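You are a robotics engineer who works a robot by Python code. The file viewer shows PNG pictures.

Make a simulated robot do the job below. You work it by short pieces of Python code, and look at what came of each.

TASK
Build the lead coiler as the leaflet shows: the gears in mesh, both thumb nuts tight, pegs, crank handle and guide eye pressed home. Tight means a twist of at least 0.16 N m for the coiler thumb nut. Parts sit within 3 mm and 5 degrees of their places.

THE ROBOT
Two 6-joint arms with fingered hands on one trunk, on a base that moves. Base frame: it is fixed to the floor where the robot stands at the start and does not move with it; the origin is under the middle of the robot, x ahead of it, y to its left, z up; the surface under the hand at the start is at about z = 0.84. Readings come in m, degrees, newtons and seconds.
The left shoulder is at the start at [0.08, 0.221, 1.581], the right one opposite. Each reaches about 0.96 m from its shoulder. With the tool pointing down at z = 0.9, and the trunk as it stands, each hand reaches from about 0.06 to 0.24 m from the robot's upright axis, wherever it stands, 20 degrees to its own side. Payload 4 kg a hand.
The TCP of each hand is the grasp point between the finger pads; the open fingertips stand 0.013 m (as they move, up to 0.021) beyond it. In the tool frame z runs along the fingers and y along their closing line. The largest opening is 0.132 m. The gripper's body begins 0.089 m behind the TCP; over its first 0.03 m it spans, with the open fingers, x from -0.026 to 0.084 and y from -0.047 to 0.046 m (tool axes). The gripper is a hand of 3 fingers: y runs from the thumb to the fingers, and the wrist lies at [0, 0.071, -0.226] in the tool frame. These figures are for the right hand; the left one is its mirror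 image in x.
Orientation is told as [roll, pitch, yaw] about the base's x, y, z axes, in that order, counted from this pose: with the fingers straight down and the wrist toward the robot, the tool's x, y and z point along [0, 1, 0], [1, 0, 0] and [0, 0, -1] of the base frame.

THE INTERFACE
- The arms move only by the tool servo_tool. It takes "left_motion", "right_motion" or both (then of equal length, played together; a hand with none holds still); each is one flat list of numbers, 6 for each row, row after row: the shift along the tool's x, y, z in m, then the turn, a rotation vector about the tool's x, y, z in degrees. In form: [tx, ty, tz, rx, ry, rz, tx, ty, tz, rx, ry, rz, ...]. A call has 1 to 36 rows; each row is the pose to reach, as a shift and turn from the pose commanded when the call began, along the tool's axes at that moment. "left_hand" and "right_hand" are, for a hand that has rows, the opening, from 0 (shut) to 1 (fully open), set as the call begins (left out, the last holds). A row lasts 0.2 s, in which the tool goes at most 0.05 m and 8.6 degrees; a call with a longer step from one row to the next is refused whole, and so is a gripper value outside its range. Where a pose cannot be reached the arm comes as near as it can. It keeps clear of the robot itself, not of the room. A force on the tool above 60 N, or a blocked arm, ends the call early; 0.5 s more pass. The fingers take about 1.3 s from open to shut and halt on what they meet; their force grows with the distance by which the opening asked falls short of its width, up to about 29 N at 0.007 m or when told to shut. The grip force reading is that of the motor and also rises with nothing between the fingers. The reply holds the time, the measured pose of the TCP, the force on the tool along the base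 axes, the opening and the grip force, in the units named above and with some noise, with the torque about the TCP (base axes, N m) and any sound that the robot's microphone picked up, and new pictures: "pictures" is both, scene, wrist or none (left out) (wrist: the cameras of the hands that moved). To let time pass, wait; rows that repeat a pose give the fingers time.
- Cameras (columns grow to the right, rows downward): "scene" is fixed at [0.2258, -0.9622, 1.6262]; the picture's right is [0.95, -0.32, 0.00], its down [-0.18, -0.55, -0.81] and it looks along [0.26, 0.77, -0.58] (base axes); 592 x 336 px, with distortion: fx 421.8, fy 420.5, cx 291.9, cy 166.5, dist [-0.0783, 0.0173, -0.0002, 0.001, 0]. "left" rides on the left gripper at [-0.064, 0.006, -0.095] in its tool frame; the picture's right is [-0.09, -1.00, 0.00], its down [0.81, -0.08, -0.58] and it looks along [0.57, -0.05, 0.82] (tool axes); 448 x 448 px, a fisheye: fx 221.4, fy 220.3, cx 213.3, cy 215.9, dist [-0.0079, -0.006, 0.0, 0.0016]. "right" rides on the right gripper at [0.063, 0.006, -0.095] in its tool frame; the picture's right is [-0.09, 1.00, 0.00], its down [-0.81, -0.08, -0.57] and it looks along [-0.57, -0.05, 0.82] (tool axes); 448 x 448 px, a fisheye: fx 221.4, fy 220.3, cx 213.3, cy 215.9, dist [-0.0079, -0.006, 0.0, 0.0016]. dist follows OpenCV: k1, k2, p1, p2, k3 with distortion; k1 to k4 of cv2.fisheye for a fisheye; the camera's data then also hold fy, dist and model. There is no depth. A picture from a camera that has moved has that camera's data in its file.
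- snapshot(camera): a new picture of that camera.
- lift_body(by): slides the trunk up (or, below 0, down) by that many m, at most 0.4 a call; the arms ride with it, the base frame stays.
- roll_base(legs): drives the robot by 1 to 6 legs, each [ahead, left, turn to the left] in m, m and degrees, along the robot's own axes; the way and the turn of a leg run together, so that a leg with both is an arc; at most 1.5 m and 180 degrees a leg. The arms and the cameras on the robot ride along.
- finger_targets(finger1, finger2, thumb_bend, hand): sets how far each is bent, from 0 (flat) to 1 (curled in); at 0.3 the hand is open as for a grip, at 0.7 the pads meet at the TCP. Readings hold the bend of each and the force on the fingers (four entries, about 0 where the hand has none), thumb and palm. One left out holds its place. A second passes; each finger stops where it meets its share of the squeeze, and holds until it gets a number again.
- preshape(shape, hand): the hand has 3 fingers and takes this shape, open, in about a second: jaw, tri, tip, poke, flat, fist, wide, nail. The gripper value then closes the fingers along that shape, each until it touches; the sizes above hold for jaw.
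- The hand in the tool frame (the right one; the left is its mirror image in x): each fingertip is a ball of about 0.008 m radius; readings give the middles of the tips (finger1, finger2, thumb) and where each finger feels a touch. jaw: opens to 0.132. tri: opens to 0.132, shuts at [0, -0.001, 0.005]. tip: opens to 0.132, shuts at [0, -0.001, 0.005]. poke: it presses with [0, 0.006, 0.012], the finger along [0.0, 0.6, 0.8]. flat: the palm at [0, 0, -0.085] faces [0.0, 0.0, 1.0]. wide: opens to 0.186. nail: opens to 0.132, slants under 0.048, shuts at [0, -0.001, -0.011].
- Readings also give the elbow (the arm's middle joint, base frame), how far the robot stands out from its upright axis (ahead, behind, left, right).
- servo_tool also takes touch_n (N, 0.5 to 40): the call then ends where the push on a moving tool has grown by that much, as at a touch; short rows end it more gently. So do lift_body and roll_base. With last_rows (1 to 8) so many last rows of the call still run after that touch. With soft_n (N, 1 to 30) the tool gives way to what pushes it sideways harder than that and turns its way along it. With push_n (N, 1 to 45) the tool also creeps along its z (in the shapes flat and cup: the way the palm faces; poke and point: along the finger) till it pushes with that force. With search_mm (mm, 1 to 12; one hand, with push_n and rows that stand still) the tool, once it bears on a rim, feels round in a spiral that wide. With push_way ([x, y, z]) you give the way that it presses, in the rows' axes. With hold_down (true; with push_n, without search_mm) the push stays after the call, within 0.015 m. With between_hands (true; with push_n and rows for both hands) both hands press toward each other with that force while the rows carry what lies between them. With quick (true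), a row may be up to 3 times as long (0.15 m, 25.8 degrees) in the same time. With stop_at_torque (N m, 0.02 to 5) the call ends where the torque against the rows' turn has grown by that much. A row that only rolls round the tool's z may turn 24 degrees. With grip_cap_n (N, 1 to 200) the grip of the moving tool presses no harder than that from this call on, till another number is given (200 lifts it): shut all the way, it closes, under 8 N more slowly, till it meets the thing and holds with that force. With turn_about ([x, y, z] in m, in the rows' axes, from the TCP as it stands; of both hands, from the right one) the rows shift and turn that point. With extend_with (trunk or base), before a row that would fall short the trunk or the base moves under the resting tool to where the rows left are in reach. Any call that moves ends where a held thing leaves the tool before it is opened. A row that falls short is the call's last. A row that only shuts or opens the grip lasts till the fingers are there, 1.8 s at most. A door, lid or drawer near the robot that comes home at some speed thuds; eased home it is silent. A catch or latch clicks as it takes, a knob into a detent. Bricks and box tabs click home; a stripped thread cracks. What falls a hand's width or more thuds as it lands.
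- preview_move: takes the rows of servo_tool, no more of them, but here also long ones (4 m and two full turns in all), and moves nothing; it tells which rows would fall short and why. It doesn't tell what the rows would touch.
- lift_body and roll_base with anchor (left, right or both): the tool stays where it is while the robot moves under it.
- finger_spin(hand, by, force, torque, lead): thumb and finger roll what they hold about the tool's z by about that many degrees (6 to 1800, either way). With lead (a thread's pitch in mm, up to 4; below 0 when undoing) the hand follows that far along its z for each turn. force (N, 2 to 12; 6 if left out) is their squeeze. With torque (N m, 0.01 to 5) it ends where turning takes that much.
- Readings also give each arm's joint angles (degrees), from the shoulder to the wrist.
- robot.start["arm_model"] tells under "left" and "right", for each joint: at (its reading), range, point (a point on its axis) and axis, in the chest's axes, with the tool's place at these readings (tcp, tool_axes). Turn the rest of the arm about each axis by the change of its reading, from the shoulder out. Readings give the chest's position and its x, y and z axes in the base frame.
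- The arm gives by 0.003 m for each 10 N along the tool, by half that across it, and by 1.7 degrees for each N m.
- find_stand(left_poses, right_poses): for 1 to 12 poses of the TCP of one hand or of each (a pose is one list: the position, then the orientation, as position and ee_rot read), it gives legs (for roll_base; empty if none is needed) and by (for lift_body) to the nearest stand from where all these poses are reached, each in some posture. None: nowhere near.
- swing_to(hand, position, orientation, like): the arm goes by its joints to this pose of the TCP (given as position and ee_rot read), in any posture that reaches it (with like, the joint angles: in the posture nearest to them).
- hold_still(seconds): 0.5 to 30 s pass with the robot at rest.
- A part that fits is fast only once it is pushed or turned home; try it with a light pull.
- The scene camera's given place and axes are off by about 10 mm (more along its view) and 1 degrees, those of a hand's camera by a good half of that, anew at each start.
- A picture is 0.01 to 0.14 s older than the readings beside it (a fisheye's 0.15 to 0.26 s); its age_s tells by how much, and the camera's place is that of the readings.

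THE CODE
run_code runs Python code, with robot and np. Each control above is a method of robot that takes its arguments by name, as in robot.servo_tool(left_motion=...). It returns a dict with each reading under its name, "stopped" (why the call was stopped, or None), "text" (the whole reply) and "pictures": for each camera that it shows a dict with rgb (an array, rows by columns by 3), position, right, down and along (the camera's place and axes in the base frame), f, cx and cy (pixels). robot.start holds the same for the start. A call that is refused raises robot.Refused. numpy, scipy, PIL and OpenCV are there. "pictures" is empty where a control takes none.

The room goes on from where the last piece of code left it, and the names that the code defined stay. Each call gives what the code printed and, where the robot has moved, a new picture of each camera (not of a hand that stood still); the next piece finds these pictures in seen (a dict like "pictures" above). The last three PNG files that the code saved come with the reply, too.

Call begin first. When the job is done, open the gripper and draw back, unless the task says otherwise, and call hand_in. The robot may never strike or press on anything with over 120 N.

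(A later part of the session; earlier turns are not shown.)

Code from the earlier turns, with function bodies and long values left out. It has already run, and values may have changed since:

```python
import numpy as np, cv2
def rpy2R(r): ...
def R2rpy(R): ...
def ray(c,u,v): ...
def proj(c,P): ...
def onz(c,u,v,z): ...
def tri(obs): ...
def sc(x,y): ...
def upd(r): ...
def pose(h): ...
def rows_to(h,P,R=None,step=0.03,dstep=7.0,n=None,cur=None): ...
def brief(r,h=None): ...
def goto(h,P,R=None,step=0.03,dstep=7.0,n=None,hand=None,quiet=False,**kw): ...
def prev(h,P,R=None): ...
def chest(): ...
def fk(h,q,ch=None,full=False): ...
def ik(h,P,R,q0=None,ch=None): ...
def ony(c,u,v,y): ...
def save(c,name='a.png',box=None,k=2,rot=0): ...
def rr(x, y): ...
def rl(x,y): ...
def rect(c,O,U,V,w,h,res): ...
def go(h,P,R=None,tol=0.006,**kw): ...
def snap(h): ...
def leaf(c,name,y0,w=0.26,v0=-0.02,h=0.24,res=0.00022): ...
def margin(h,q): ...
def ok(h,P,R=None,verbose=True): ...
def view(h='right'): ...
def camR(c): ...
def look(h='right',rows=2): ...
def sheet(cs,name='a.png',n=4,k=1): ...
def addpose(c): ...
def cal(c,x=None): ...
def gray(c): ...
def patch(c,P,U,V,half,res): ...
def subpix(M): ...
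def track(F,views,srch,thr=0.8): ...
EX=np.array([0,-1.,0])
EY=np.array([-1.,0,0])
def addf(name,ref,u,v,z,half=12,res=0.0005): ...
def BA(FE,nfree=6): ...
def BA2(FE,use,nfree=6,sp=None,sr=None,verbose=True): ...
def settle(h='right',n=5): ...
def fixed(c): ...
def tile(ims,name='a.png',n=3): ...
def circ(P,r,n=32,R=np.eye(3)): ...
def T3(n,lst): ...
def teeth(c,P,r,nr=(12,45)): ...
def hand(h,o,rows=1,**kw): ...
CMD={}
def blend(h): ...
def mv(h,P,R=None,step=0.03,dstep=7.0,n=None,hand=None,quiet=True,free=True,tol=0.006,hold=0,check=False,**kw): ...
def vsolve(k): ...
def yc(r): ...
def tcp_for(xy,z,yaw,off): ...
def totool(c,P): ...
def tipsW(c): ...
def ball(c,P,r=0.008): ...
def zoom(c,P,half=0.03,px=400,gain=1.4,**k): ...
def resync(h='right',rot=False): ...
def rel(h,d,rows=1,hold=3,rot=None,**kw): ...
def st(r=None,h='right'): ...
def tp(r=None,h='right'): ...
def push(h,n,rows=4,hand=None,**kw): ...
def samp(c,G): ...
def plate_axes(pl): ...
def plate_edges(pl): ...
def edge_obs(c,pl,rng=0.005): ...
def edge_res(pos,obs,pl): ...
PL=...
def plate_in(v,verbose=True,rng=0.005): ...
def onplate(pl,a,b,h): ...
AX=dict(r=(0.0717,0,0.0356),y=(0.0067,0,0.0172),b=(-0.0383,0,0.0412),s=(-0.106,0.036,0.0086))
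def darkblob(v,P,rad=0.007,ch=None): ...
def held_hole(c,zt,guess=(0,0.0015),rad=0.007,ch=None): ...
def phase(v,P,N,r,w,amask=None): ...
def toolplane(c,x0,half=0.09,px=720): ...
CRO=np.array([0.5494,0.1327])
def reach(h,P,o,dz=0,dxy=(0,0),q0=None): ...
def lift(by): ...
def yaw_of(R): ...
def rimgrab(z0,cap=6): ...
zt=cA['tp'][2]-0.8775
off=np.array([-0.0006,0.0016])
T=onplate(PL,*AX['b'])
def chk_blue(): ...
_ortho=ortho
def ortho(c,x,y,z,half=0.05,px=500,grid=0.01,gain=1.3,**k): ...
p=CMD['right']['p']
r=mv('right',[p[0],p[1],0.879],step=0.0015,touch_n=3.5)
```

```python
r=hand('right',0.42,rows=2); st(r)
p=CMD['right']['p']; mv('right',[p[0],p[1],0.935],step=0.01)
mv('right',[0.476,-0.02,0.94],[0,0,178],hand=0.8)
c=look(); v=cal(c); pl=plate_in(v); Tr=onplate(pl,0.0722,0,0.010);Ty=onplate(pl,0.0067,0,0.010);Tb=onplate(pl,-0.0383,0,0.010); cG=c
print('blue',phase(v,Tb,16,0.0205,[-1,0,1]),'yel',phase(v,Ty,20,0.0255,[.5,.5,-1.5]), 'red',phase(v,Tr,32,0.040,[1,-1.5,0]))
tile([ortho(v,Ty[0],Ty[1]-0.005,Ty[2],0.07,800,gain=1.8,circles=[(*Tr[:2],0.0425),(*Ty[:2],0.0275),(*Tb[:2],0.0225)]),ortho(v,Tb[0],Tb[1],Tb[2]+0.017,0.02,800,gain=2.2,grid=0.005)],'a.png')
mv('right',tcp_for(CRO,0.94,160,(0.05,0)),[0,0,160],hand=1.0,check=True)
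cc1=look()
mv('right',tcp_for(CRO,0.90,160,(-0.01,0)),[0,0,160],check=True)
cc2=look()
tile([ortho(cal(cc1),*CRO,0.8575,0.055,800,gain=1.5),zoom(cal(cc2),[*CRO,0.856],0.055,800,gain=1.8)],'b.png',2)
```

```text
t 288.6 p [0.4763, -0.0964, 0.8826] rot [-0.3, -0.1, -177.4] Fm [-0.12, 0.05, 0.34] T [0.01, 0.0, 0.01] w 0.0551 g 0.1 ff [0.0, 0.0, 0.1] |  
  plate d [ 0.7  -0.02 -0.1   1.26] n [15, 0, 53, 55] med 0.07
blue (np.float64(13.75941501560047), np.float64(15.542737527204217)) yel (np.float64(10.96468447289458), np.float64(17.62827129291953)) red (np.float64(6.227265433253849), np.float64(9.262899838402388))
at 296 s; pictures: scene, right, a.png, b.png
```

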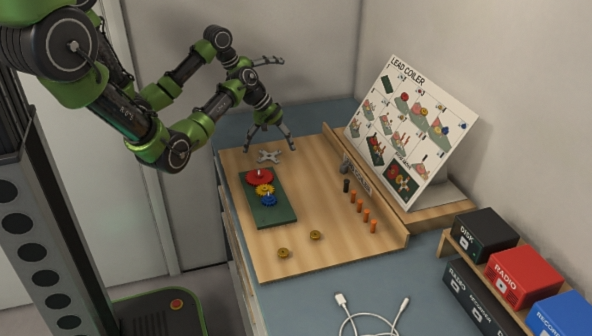

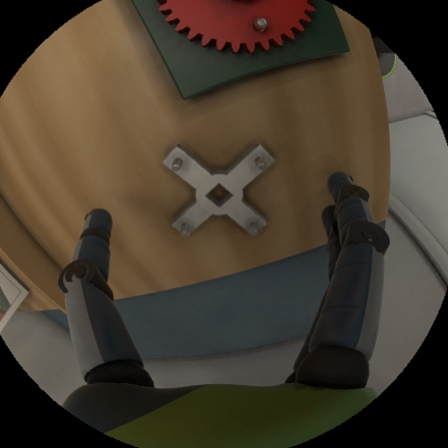

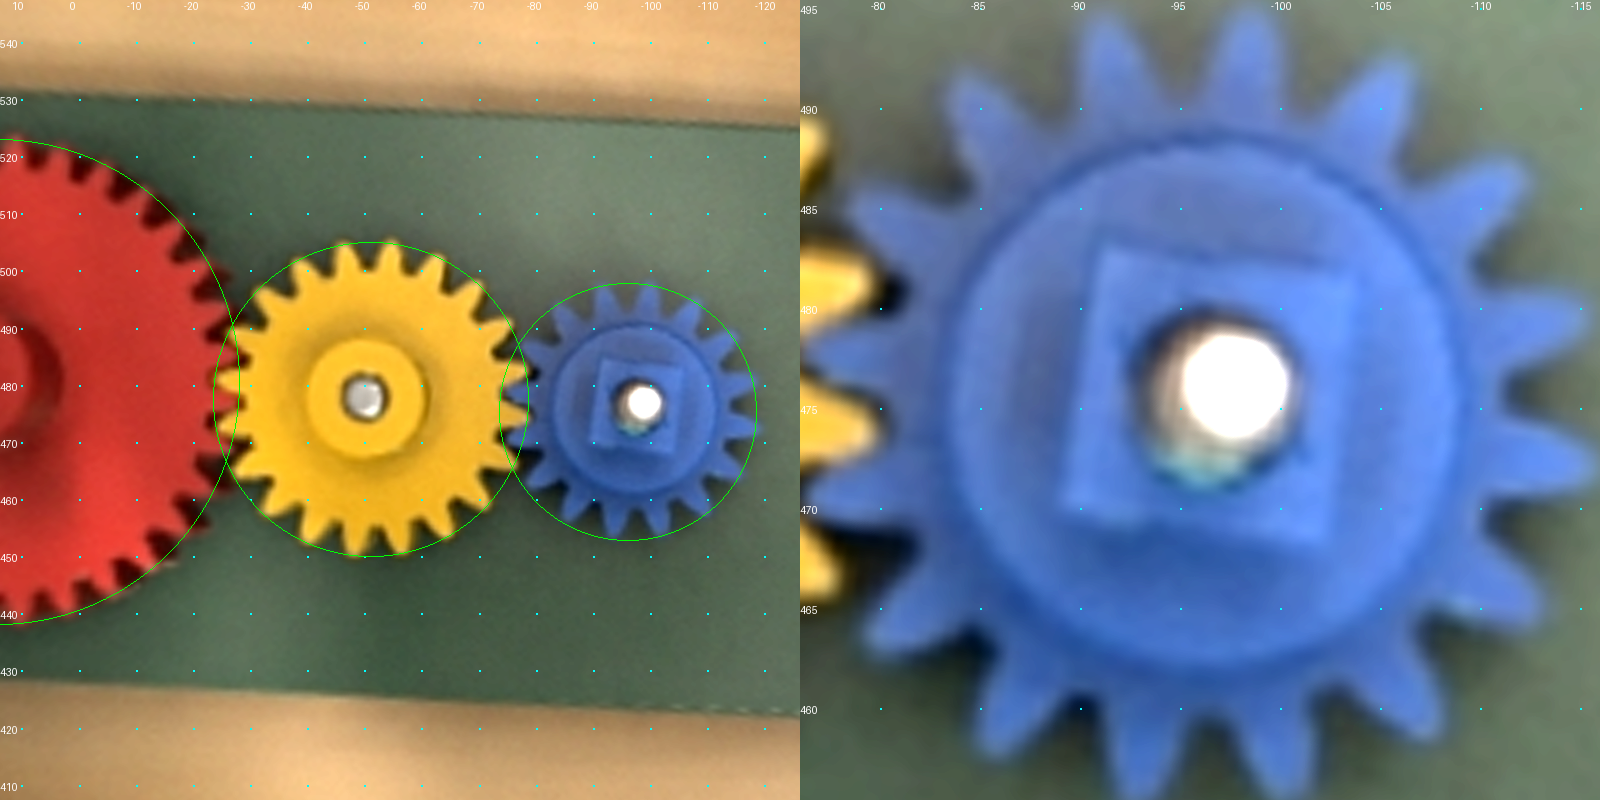

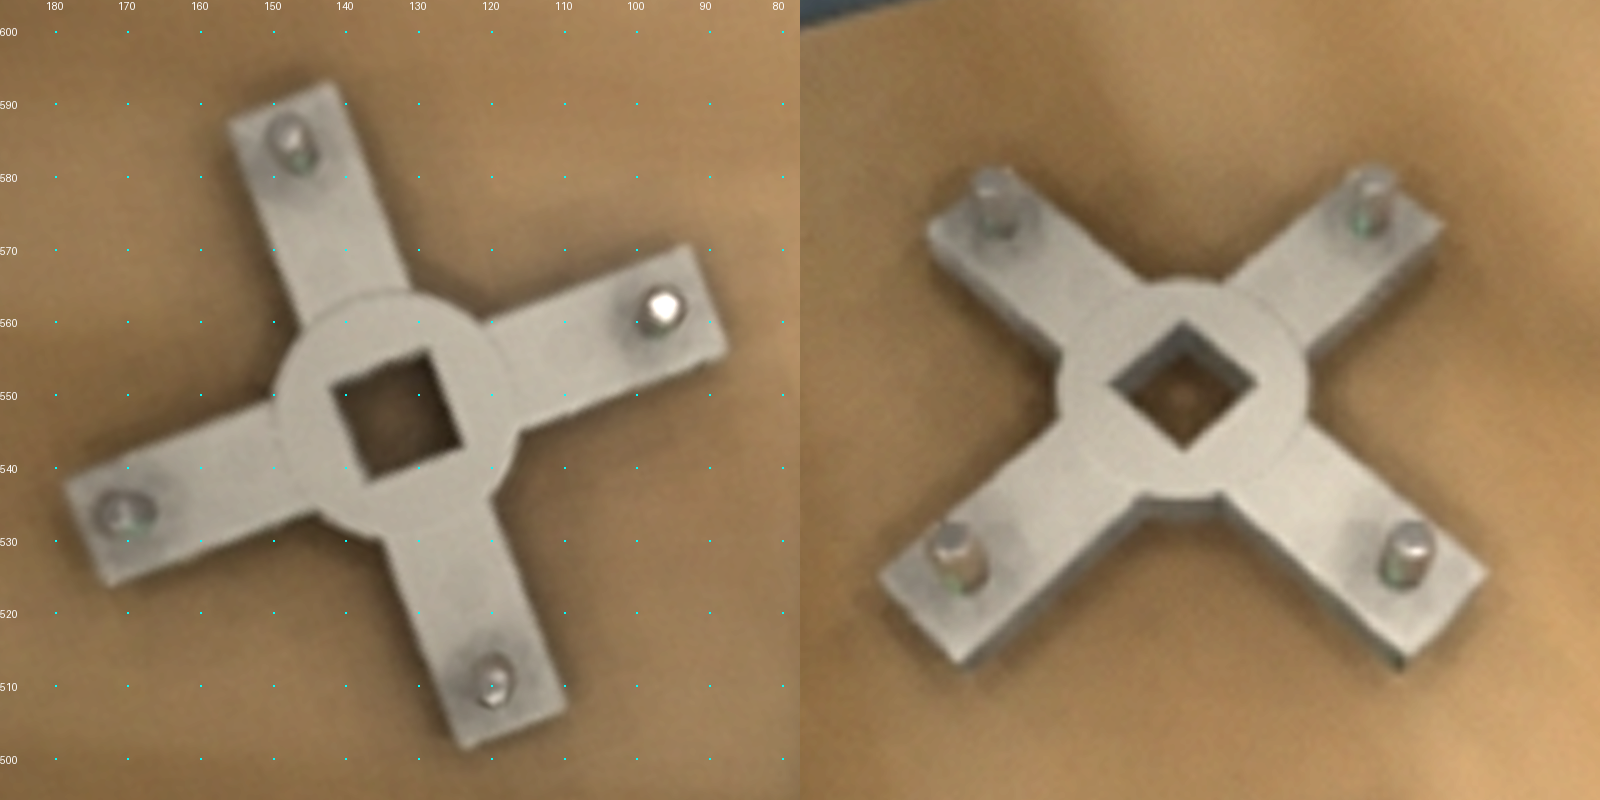

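```python
v1=cal(cc1);v2=cal(cc2); zz=zoom(v2,[*CRO,0.856],0.055,800)
def oback(v,x,y,z,half,px,u,w):
    res=2*half/px; return tuple(proj(v,np.array([x,y,z])+(u-(px-1)/2)*res*EX+(w-(px-1)/2)*res*EY))
prs=[((429,349),(1257,383)),((330,386),(1184,320)),((369,484),(1108,384)),((465,445),(1184,451)),((691,244),(1489,572)),((729,350),(1407,657)),((567,708),(958,660)),((463,750),(880,576)),((228,123),(1400,175)),((332,81),(1444,225)),((663,305),(1412,543)),((493,692),(954,541))]
for a,b in prs: print(tri([(v1,*oback(v1,*CRO,0.8575,0.055,800,*a)),(v2,*zz.back(b[0]-800,b[1]))]))
# thickness from the side face in the oblique view
for top,bot in (((1407,657),(1402,674)),((958,660),(963,677)),((1183,498),(1183,520))):
    A=onz(v2,*zz.back(top[0]-800,top[1]),0.857); d=ray(v2,*zz.back(bot[0]-800,bot[1])); t=((A-v2['position'])[:2]@d[:2])/(d[:2]@d[:2]); print('thick',A[2]-(v2['position']+t*d)[2])
```

```text
(array([0.5557, 0.1283, 0.8629]), [array([ 0., -0.]), array([-0.,  0.])])
(array([0.5509, 0.1414, 0.8628]), [array([-0.2,  0. ]), array([ 0.2, -0. ])])
(array([0.5377, 0.1362, 0.8633]), [array([-0.,  0.]), array([ 0.1, -0. ])])
(array([0.5429, 0.1235, 0.8623]), [array([ 0., -0.]), array([-0.,  0.])])
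(array([0.57  , 0.0931, 0.8615]), [array([-0.,  0.]), array([ 0., -0.])])
(array([0.5557, 0.0881, 0.8616]), [array([ 0.1, -0. ]), array([-0.1,  0. ])])
(array([0.5077, 0.1098, 0.8621]), [array([ 0.1, -0. ]), array([-0.1,  0. ])])
(array([0.5023, 0.1237, 0.8622]), [array([-0.2,  0. ]), array([ 0.3, -0. ])])
(array([0.5895, 0.1545, 0.8594]), [array([-3.5, -0. ]), array([ 3.6, -0.1])])
(array([0.5921, 0.1414, 0.8613]), [array([-0.2,  0. ]), array([ 0.2, -0. ])])
(array([0.5604, 0.0979, 0.8701]), [array([ 0.1, -0. ]), array([-0.1,  0. ])])
(array([0.5119, 0.1194, 0.8729]), [array([-0.7,  0.1]), array([ 0.8, -0.1])])
thick 0.006540436406296535
thick 0.006210127819239908
thick 0.007204875768620611
at 296 s; pictures: none, as the robot has not moved
```

```python
def sqfit(v,P,ang,side=0.014,rad=0.013):
    # fit centre and angle of a dark square hole in a light face
    P=np.array(P,float)
    for it in range(3):
        a=np.radians(ang); pts=[]
        for k in range(4):
            n=np.array([np.cos(a+k*np.pi/2),np.sin(a+k*np.pi/2),0]);t=np.array([-n[1],n[0],0]); s=np.linspace(-0.0025,0.0025,26)
            for q in np.linspace(-0.004,0.004,7):
                col,_=samp(v,P+n*(side/2+s[:,None])+t*q); g=col[:,2]; m=(g[:4].mean()+g[-4:].mean())/2; j=np.where((g[:-1]<m)&(g[1:]>=m))[0]
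                if len(j)==1 and g[-4:].mean()>1.3*g[:4].mean(): j=j[0]; pts.append((n,q,s[j]+(s[1]-s[0])*(m-g[j])/(g[j+1]-g[j])))
        A=np.array([[n[0],n[1],-q,0.5] for n,q,d in pts]); b=np.array([d for n,q,d in pts]); x=np.linalg.lstsq(A,b,rcond=None)[0]
        P[:2]+=x[:2]; ang+=np.degrees(x[2]); side+=x[3]
    return P,ang,side,len(pts)
print(sqfit(v1,[0.5473,0.1329,0.857],20.9)); print(sqfit(v2,[0.549,0.133,0.857],20.9))
CRO=np.array([0.5484,0.1329])
upd(robot.preshape(shape='nail',hand='right'))
r=hand('right',0.36); st(r); tp(r)
mv('right',tcp_for(CRO,0.868,155.9,(0,-0.0045)),[0,0,155.9],step=0.008,check=True)
c=look(); v=cal(c); P,a_,s_,n_=sqfit(v,[*CRO,0.857],20.9); print(P,a_,s_,n_,totool(c,P))
tile([ortho(v,*CRO,0.857,0.055,800,gain=1.8,circles=[(t[0],t[1],0.008) for t in tipsW(c)])],'a.png')
```

```text
(array([0.5472, 0.1331, 0.857 ]), np.float64(21.239596577570296), np.float64(0.014361908033948191), 28)
(array([0.5482, 0.1353, 0.857 ]), np.float64(20.93334367983188), np.float64(0.01458972657981382), 28)
t 299.6 p [0.546, 0.124, 0.8996] rot [-0.1, -0.1, 160.0] Fm [0.0, 0.05, 0.05] T [0.0, -0.02, 0.0] w 0.0472 g 0.1 ff [0.0, 0.0, 0.0] |  
   tips [[12.1, 32.5, -10.3], [-12.8, 30.4, -10.7], [0.1, -32.3, -12.4]] touch []
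[0.5492 0.1358 0.857 ] 21.009981417083146 0.014532638870847582 27 [-0.0016 -0.0035  0.0111]
at 301 s; pictures: scene, right, a.png
```

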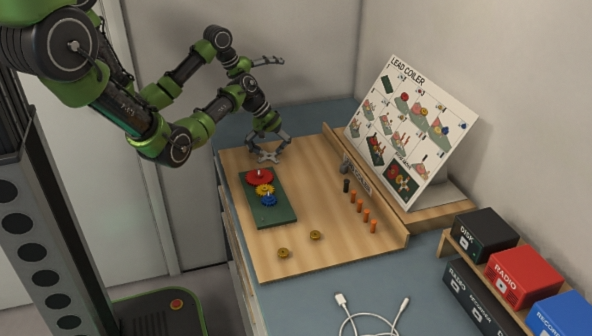

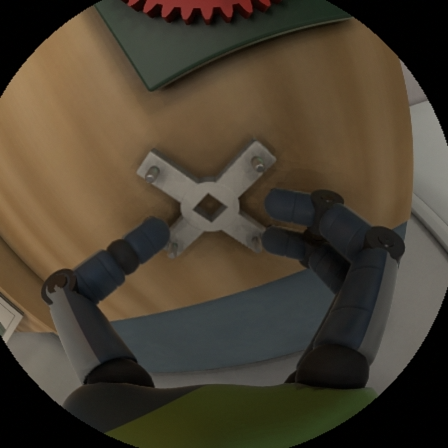

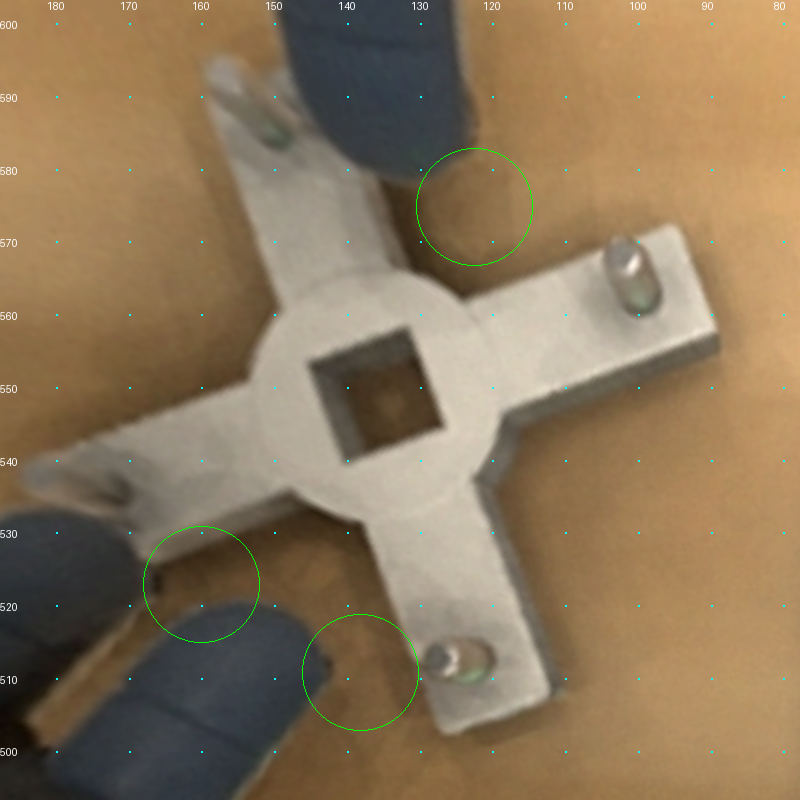

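```python
p=CMD['right']['p']+c['tR']@np.array([0.0006,0.0016,0])
mv('right',[p[0],p[1],0.864],[0,0,156.1],hand=0.385,free=False,hold=3); tp()
cA,cB=rimgrab(0.846)
zt=cA['tp'][2]-0.8595
for c_ in (cA,cB):
    P,a_,s_,n_=sqfit(cal(c_),c_['tp']+c_['tR']@np.array([0,-0.0045,zt]),21); print(totool(c_,P),a_,s_,n_)
```

```text
tips [[11.9, 32.8, -8.5], [-12.1, 33.1, -9.8], [0.0, -35.0, -10.5]] touch []
t 304.6 p [0.5429, 0.1367, 0.8529] rot [0.1, 0.1, 156.2] Fm [0.2, -0.4, 1.1] T [0.0, -0.05, -0.03] w 0.0507 g 0.0 ff [0.1, 0.0, 0.3] | stopped in row 9 (right hand): the force on the tool changed by as much as was asked; the commanded pose now l 
   tips [[11.9, 32.8, -8.5], [-12.1, 33.1, -9.8], [0.0, -35.0, -10.5]] touch [None, None, [-1.2, -36.5, 1.5]]
t 305.7 p [0.5425, 0.1368, 0.8524] rot [0.1, 0.2, 156.2] Fm [-0.17, -0.66, 2.62] T [-0.02, -0.09, -0.01] w 0.0507 g 0.2 ff [0.4, 0.0, 2.6] |  
   tips [[11.9, 32.8, -8.5], [-12.1, 33.1, -9.8], [0.0, -35.0, -10.5]] touch [[10.5, 29.8, 0.0], None, [-0.1, -35.4, -0.7]]
t 307.5 p [0.5422, 0.1362, 0.8505] rot [0.1, 0.1, 156.3] Fm [0.14, -0.14, 1.46] T [-0.03, 0.03, 0.06] w 0.0387 g 6.4 ff [2.8, 3.2, 5.3] |  
   tips [[11.3, 27.2, -11.4], [-11.8, 27.3, -10.8], [-0.1, -27.9, -13.1]] touch [[16.5, 23.8, -8.1], [-16.5, 22.8, -7.1], [1.3, -21.7, -10.4]]
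t 308.9 p [0.5422, 0.1363, 0.8503] rot [0.0, 0.1, 156.3] Fm [0.46, -0.62, 4.38] T [0.0, -0.02, 0.01] w 0.0392 g 5.8 ff [3.1, 3.8, 7.4] |  
   tips [[11.3, 27.2, -11.4], [-11.8, 27.3, -10.8], [-0.1, -27.9, -13.1]] touch [[16.3, 23.0, -8.3], [-16.2, 21.4, -6.6], [0.1, -23.4, -9.3]]
t 310.7 p [0.5435, 0.1354, 0.8581] rot [0.1, 0.1, 156.2] Fm [-0.08, 0.27, 0.07] T [0.03, 0.02, -0.03] w 0.0345 g 6.0 ff [2.4, 2.3, 3.9] |  
   tips [[11.7, 25.2, -11.0], [-11.9, 24.9, -11.0], [0.2, -24.6, -12.8]] touch [[15.9, 20.3, -3.5], [-15.6, 19.9, -4.0], [0.0, -23.2, -3.2]]
t 312.0 p [0.5436, 0.1354, 0.8581] rot [0.1, 0.1, 156.3] Fm [-0.22, -0.02, 0.0] T [-0.02, 0.03, 0.03] w 0.0344 g 5.8 ff [2.3, 2.3, 3.9] |  
   tips [[11.7, 25.2, -11.0], [-11.9, 24.9, -11.0], [0.2, -24.6, -12.8]] touch [[15.6, 19.7, -4.2], [-16.1, 20.5, -3.8], [0.2, -23.8, -2.5]]
[-0.0002 -0.0044 -0.0092] 20.37675721130397 0.014567024287500613 28
[ 0.0014 -0.0031 -0.0092] 19.861531126846653 0.01341715620747737 12
at 312 s; pictures: scene, right, a.png
```

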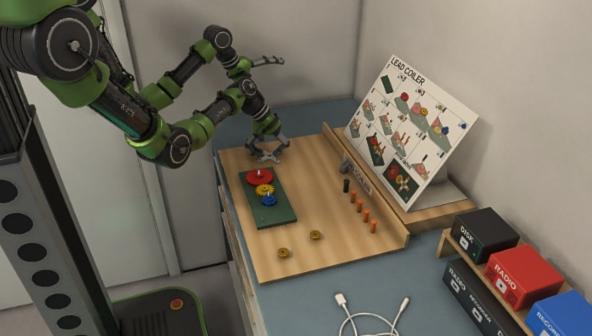

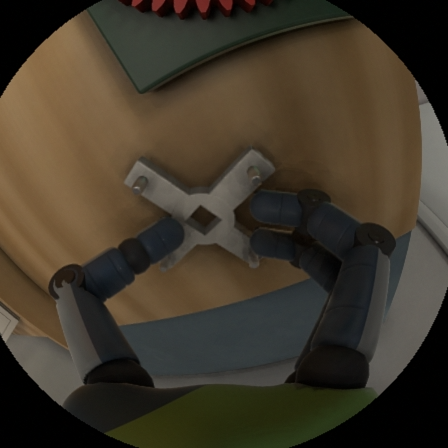

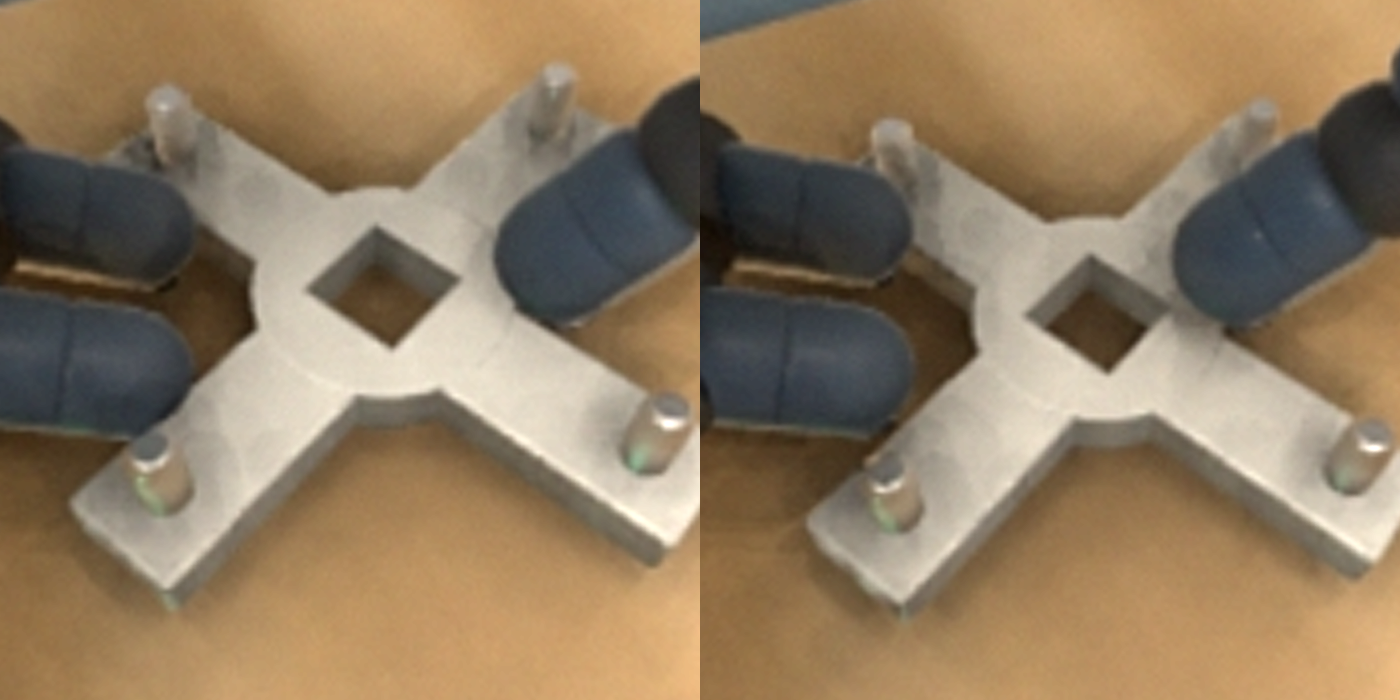

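```python
p=CMD['right']['p']
r=mv('right',[p[0],p[1],0.852],step=0.001,touch_n=2.5); st(r); tp(r)
r=hand('right',0.385,rows=2); st(r)
p=CMD['right']['p']; mv('right',[p[0],p[1],0.90],step=0.008)
upd(robot.preshape(shape='jaw',hand='right')); hand('right',0.8)
for yaw in (110.5,200.5): print(yaw,[reach('right',[*CRO,z],[0,0,yaw]) for z in (0.865,0.93)])
c=look(); v=cal(c); print(sqfit(v,[*CRO,0.8595],20.4))
```

```text
t 313.4 p [0.5428, 0.1372, 0.8572] rot [0.1, 0.1, 156.2] Fm [-0.2, 1.3, -0.2] T [0.01, 0.0, 0.0] w 0.0344 g 5.6 ff [2.5, 2.5, 4.8] | stopped in row 4 (right hand): the force on the tool changed by as much as was asked; the commanded pose now l 
   tips [[11.7, 25.2, -11.0], [-11.9, 24.9, -11.0], [0.2, -24.6, -12.8]] touch [[15.9, 19.9, -3.4], [-16.2, 19.6, -4.4], [0.6, -23.8, -3.3]]
t 314.7 p [0.5428, 0.1351, 0.8559] rot [0.1, 0.1, 156.3] Fm [0.05, -0.1, 0.07] T [0.03, 0.0, 0.0] w 0.051 g 0.0 ff [0.0, 0.0, 0.0] |  
110.5 [('14', array([ -43.1592,   40.6363,    0.    ,   45.0707,  -37.0563, -100.9146,
        -69.5975])), ('4', array([ -43.1475,   39.3678,    0.    ,   58.2179,  -39.1112, -110.2719,
        -77.2052]))]
200.5 [('13', array([ -38.9698,   22.0861,    0.    ,   75.8711,  -13.4764,  -60.1501,
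       -158.7791])), ('10', array([ -38.9557,   23.338 ,    0.    ,   84.8729,  -12.4011,  -70.1424,
       -161.3195]))]
(array([0.5488, 0.1344, 0.8595]), np.float64(20.62656741822468), np.float64(0.014381150440440036), 28)
at 319 s; pictures: scene, right
```

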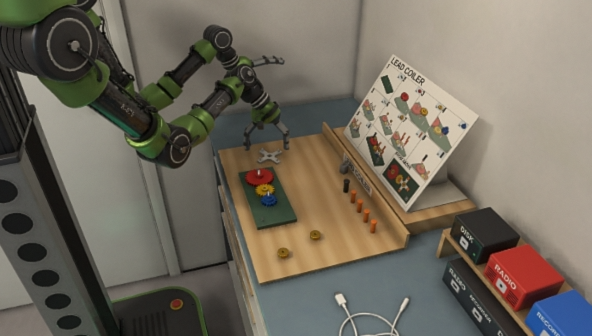

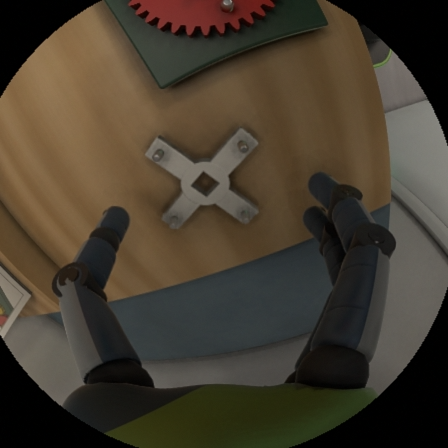

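```python
CRO=np.array([0.5486,0.134])
mv('right',tcp_for(CRO,0.90,200.6,(0,0.0007)),[0,0,200.6],hand=0.77,check=True)
mv('right',tcp_for(CRO,0.878,200.6,(0,0.0007)),[0,0,200.6],step=0.008,check=True)
c=look(); v=cal(c); P,a_,s_,n_=sqfit(v,[*CRO,0.8595],20.6); o=totool(c,P); print(P,a_,s_,n_,o)
tile([ortho(v,*CRO,0.8595,0.07,800,gain=1.8,circles=[(t[0],t[1],0.008) for t in tipsW(c)])],'b.png')
p=CMD['right']['p']+c['tR']@np.array([o[0],o[1]-0.0007,0])
if np.abs(o[:2]).max()<0.004:
    mv('right',[p[0],p[1],0.872],free=False,hold=1)
    cA,cB=rimgrab(0.860,cap=5)
    zt=cA['tp'][2]-0.8595
    for c_ in (cA,cB):
        P,a_,s_,n_=sqfit(cal(c_),c_['tp']+c_['tR']@np.array([0,0.0007,zt]),21); print(totool(c_,P),a_,s_,n_)
```

```text
[0.5481 0.135  0.8595] 20.32036953727579 0.014330431053448875 28 [0.0002 0.0008 0.019 ]
t 324.9 p [0.5481, 0.1339, 0.8658] rot [0.0, -0.2, -159.5] Fm [0.3, 0.4, 0.2] T [-0.02, 0.0, 0.0] w 0.102 g 0.0 ff [0.1, 0.0, 0.0] | stopped in row 6 (right hand): the force on the tool changed by as much as was asked; the commanded pose now l 
   tips [[12.5, 58.8, 4.3], [-11.9, 59.2, 5.6], [0.9, -60.4, 4.2]] touch []
t 325.9 p [0.5482, 0.1341, 0.8655] rot [0.0, -0.3, -159.5] Fm [0.5, -0.58, 2.27] T [-0.08, 0.19, 0.04] w 0.102 g 0.1 ff [2.0, 1.3, 0.2] |  
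   tips [[12.5, 58.8, 4.3], [-11.9, 59.2, 5.6], [0.9, -60.4, 4.2]] touch [[11.4, 62.7, 14.0], [-10.9, 63.0, 13.5], None]
t 327.6 p [0.548, 0.134, 0.8659] rot [-0.1, -0.3, -159.5] Fm [-0.34, 0.11, 3.05] T [-0.06, 0.13, -0.01] w 0.0857 g 5.1 ff [3.5, 4.0, 4.3] |  
   tips [[12.6, 53.9, 4.3], [-11.7, 51.1, 4.8], [-0.5, -50.9, 4.1]] touch [[11.4, 47.4, 6.0], [-9.2, 52.2, 11.2], [-0.2, -44.2, 5.3]]
t 329.1 p [0.5481, 0.134, 0.8659] rot [-0.1, -0.3, -159.5] Fm [-0.13, 0.11, 4.68] T [-0.07, 0.22, -0.01] w 0.0857 g 4.7 ff [3.6, 4.9, 4.6] |  
   tips [[12.6, 53.9, 4.3], [-11.7, 51.1, 4.8], [-0.5, -50.9, 4.1]] touch [[11.1, 48.0, 5.9], [-8.4, 52.2, 11.9], [0.1, -45.1, 5.7]]
t 331.3 p [0.5482, 0.1335, 0.8729] rot [0.1, -0.2, -159.3] Fm [-0.03, 0.08, 0.17] T [-0.02, 0.01, 0.0] w 0.0702 g 4.9 ff [3.9, 0.0, 3.8] |  
   tips [[11.7, 48.8, 5.2], [-11.5, 39.7, 4.9], [0.2, -43.2, 3.6]] touch [[6.6, 51.1, 14.0], None, [0.4, -36.5, 3.9]]
t 332.6 p [0.5483, 0.1335, 0.8728] rot [0.1, -0.2, -159.3] Fm [-0.22, -0.11, -0.25] T [0.0, -0.01, 0.02] w 0.0697 g 5.2 ff [4.4, 0.0, 4.4] |  
   tips [[12.0, 47.9, 5.1], [-11.5, 39.7, 4.9], [0.1, -44.2, 4.4]] touch [[7.3, 49.9, 13.6], None, [0.0, -36.5, 3.8]]
[0.0011 0.0027 0.0064] 21.77807784907485 0.014300997677682309 28
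[-0.0006  0.0007  0.0064] 20.999854888841668 0.013683416563219785 1
at 333 s; pictures: scene, right, b.png, a.png
```

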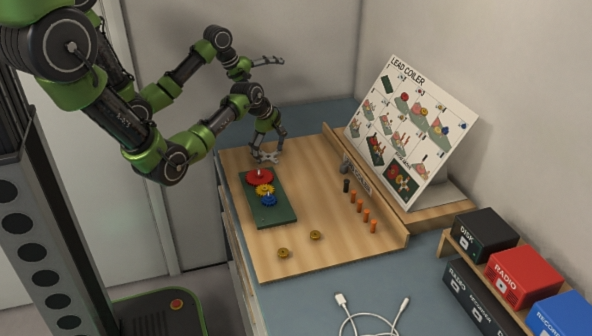

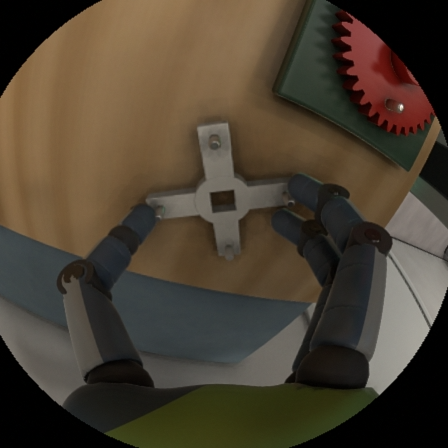

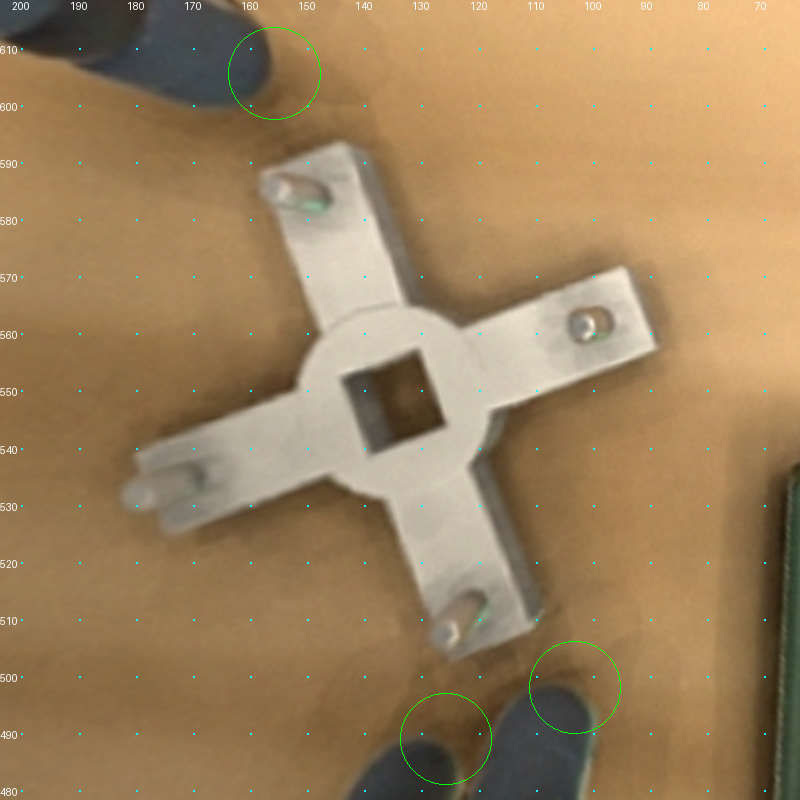

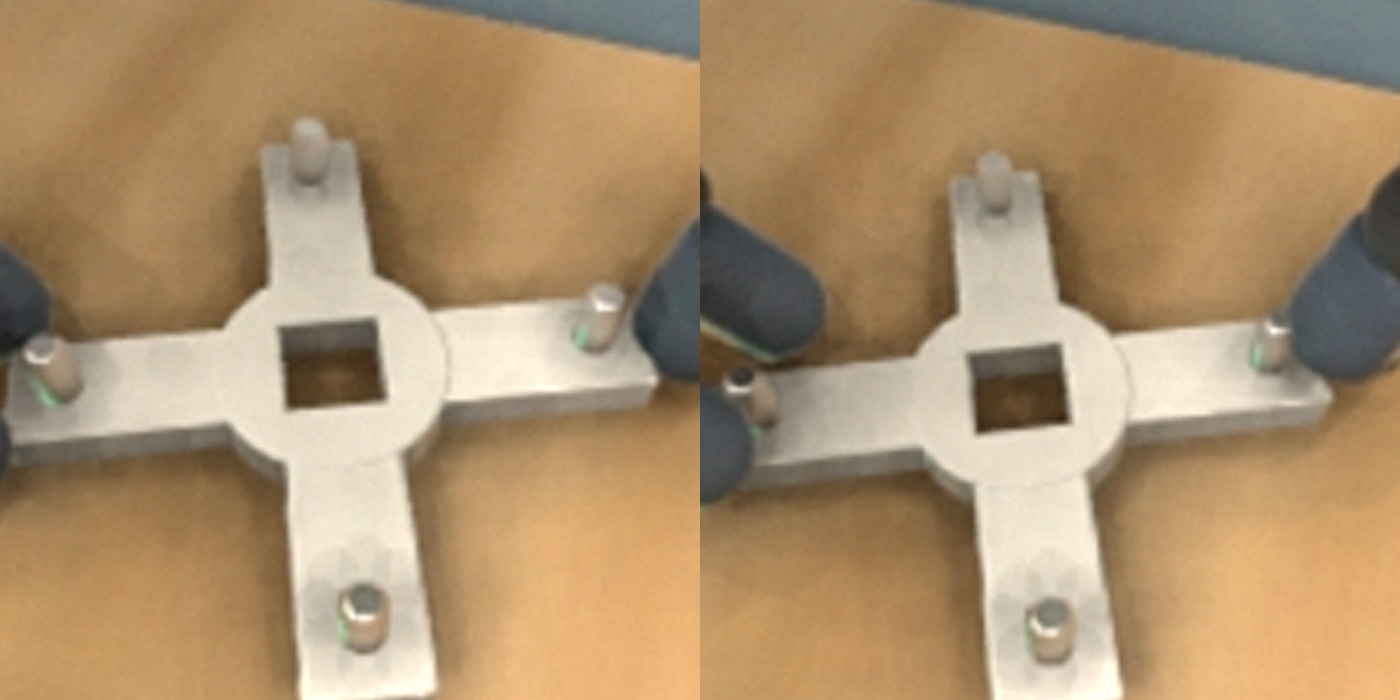

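```python
r=hand('right',0.77,rows=2); st(r)
p=CMD['right']['p']; mv('right',[p[0],p[1],0.90],step=0.008)
mv('right',tcp_for(CRO,0.90,157,(0,-0.005)),[0,0,157])
upd(robot.preshape(shape='nail',hand='right')); hand('right',0.385)
mv('right',tcp_for(CRO,0.872,157,(0,-0.005)),[0,0,157],step=0.008)
c=look(); v=cal(c); P,a_,s_,n_=sqfit(v,[*CRO,0.8595],22); o=totool(c,P); print(P,a_,s_,n_,o)
tile([ortho(v,*CRO,0.8595,0.06,800,gain=1.8,circles=[(t[0],t[1],0.008) for t in tipsW(c)])],'b.png')
```

```text
t 334.0 p [0.5483, 0.1336, 0.8729] rot [0.1, -0.2, -159.3] Fm [0.09, 0.09, -0.16] T [-0.02, 0.01, 0.01] w 0.0998 g 0.2 ff [0.0, 0.1, 0.0] |  
[0.5487 0.134  0.8595] 25.605178374800253 0.014528676116667059 11 [-0.0001 -0.0049  0.012 ]
at 342 s; pictures: scene, right, b.png
```

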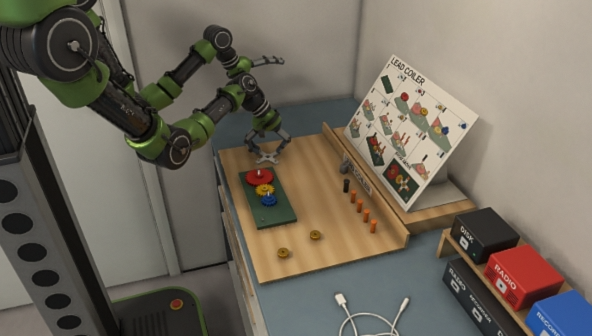

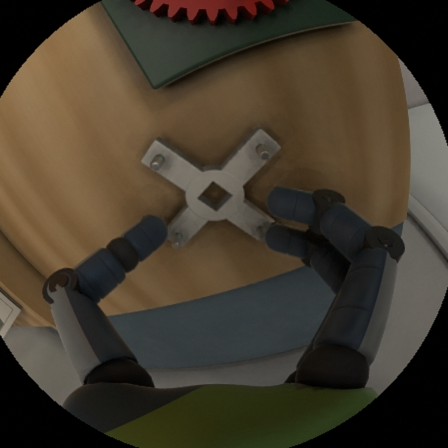

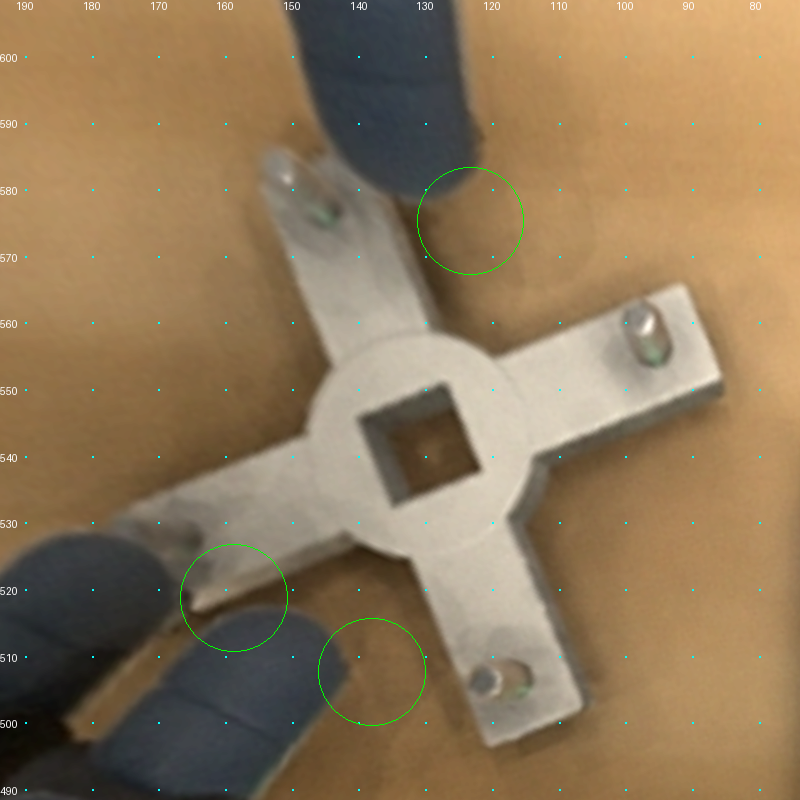

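```python
P,a_,s_,n_=sqfit(v,[0.542,0.1308,0.8595],22); o=totool(c,P); print(P,a_,s_,n_,o); CRO=P[:2]
p=CMD['right']['p']+c['tR']@np.array([o[0],o[1]+0.005,0])
mv('right',[p[0],p[1],0.872],[0,0,135+a_],free=False,hold=1)
c=look(); v=cal(c); P,a_,s_,n_=sqfit(v,[*CRO,0.8595],22); o=totool(c,P); print(P,a_,s_,n_,o)
p=CMD['right']['p']+c['tR']@np.array([o[0],o[1]+0.005,0])*0.7
mv('right',[p[0],p[1],0.862],free=False,hold=1)
cA,cB=rimgrab(0.846,cap=5)
r=rel('right',[0,0,0.008],rows=2); st(r); tp(r)
cC=look(rows=20); st(); tp()
tile([zoom(cal(cB),cB['tp']+[0,0,0],0.06,700,gain=2),zoom(cal(cC),cC['tp']+[0,0,0],0.06,700,gain=2)],'b.png')
```

```text
[0.5419 0.1311 0.8595] 21.96756621001552 0.014469130413320598 28 [0.0052 0.0003 0.012 ]
[0.5418 0.1313 0.8595] 22.050822902743608 0.01436858972004212 28 [-0.0004 -0.0049  0.0105]
t 346.2 p [0.538, 0.1337, 0.8537] rot [0.3, 0.1, 157.0] Fm [0.4, 0.3, 0.4] T [-0.03, -0.05, -0.01] w 0.0508 g 0.1 ff [0.0, 0.0, 0.6] | stopped in row 8 (right hand): the force on the tool changed by as much as was asked; the commanded pose now l 
   tips [[12.0, 34.5, -9.2], [-11.4, 32.4, -8.8], [-0.2, -34.6, -10.1]] touch [None, None, [-3.2, -34.7, 1.0]]
t 347.2 p [0.5379, 0.1338, 0.8535] rot [0.2, 0.3, 157.0] Fm [0.07, -0.69, 2.5] T [-0.04, -0.13, -0.04] w 0.0508 g 0.0 ff [0.1, 0.1, 3.3] |  
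   tips [[12.0, 34.5, -9.2], [-11.4, 32.4, -8.8], [-0.2, -34.6, -10.1]] touch [None, None, [-0.8, -35.6, 0.9]]
t 350.2 p [0.5371, 0.1342, 0.8495] rot [0.2, 0.0, 157.1] Fm [-0.25, -0.6, 2.87] T [0.03, 0.05, 0.01] w 0.038 g 4.3 ff [3.4, 3.8, 5.5] |  
   tips [[12.5, 26.9, -10.7], [-12.0, 27.2, -10.6], [-0.6, -27.7, -11.6]] touch [[16.4, 23.2, -6.5], [-15.3, 22.5, -7.1], [1.4, -22.2, -8.7]]
t 351.9 p [0.5372, 0.1343, 0.8493] rot [0.2, 0.0, 157.0] Fm [0.23, 0.0, 4.3] T [0.0, -0.02, 0.03] w 0.0384 g 5.0 ff [3.8, 3.4, 6.8] |  
   tips [[12.5, 26.9, -10.7], [-12.0, 27.2, -10.6], [-0.6, -27.7, -11.6]] touch [[16.4, 22.9, -5.9], [-15.8, 22.9, -7.2], [1.9, -22.4, -9.6]]
t 353.6 p [0.5373, 0.1336, 0.8586] rot [0.3, 0.0, 157.0] Fm [-0.16, -0.09, 0.3] T [-0.01, 0.03, 0.02] w 0.035 g 2.7 ff [0.5, 0.5, 0.7] |  
   tips [[11.9, 24.6, -10.9], [-12.9, 25.1, -10.3], [-0.1, -24.5, -12.5]] touch [[16.3, 19.9, -3.9], [-15.5, 20.4, -3.6], [0.3, -23.7, -2.8]]
t 354.9 p [0.5374, 0.1337, 0.8589] rot [0.3, 0.0, 157.0] Fm [-0.22, 0.12, 0.03] T [0.0, -0.02, -0.01] w 0.0334 g 3.3 ff [1.5, 1.4, 2.2] |  
   tips [[11.9, 24.4, -10.6], [-12.9, 25.1, -10.3], [-0.1, -24.7, -11.8]] touch [[15.8, 19.8, -2.5], [-16.5, 19.3, -3.1], [-0.2, -24.1, -3.2]]
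t 356.0 p [0.5372, 0.1333, 0.866] rot [0.2, 0.0, 157.1] Fm [-0.14, -0.18, 0.02] T [0.0, -0.01, -0.02] w 0.0333 g 3.8 ff [1.4, 1.5, 2.2] |  
   tips [[11.9, 24.4, -10.6], [-12.1, 23.7, -11.1], [-0.1, -24.7, -11.8]] touch [[15.8, 19.3, -3.3], [-16.1, 20.1, -3.0], [-0.4, -25.8, -1.6]]
t 360.1 p [0.5373, 0.1334, 0.8659] rot [0.3, 0.0, 157.0] Fm [0.1, -0.04, -0.3] T [-0.01, 0.05, 0.01] w 0.0333 g 3.6 ff [1.4, 1.4, 2.1] |  
   tips [[11.9, 24.4, -10.6], [-12.1, 23.7, -11.1], [-0.1, -24.7, -11.8]] touch [[15.9, 20.7, -3.4], [-16.0, 19.9, -2.3], [0.4, -25.0, -1.7]]
at 360 s; pictures: scene, right, a.png, b.png
```

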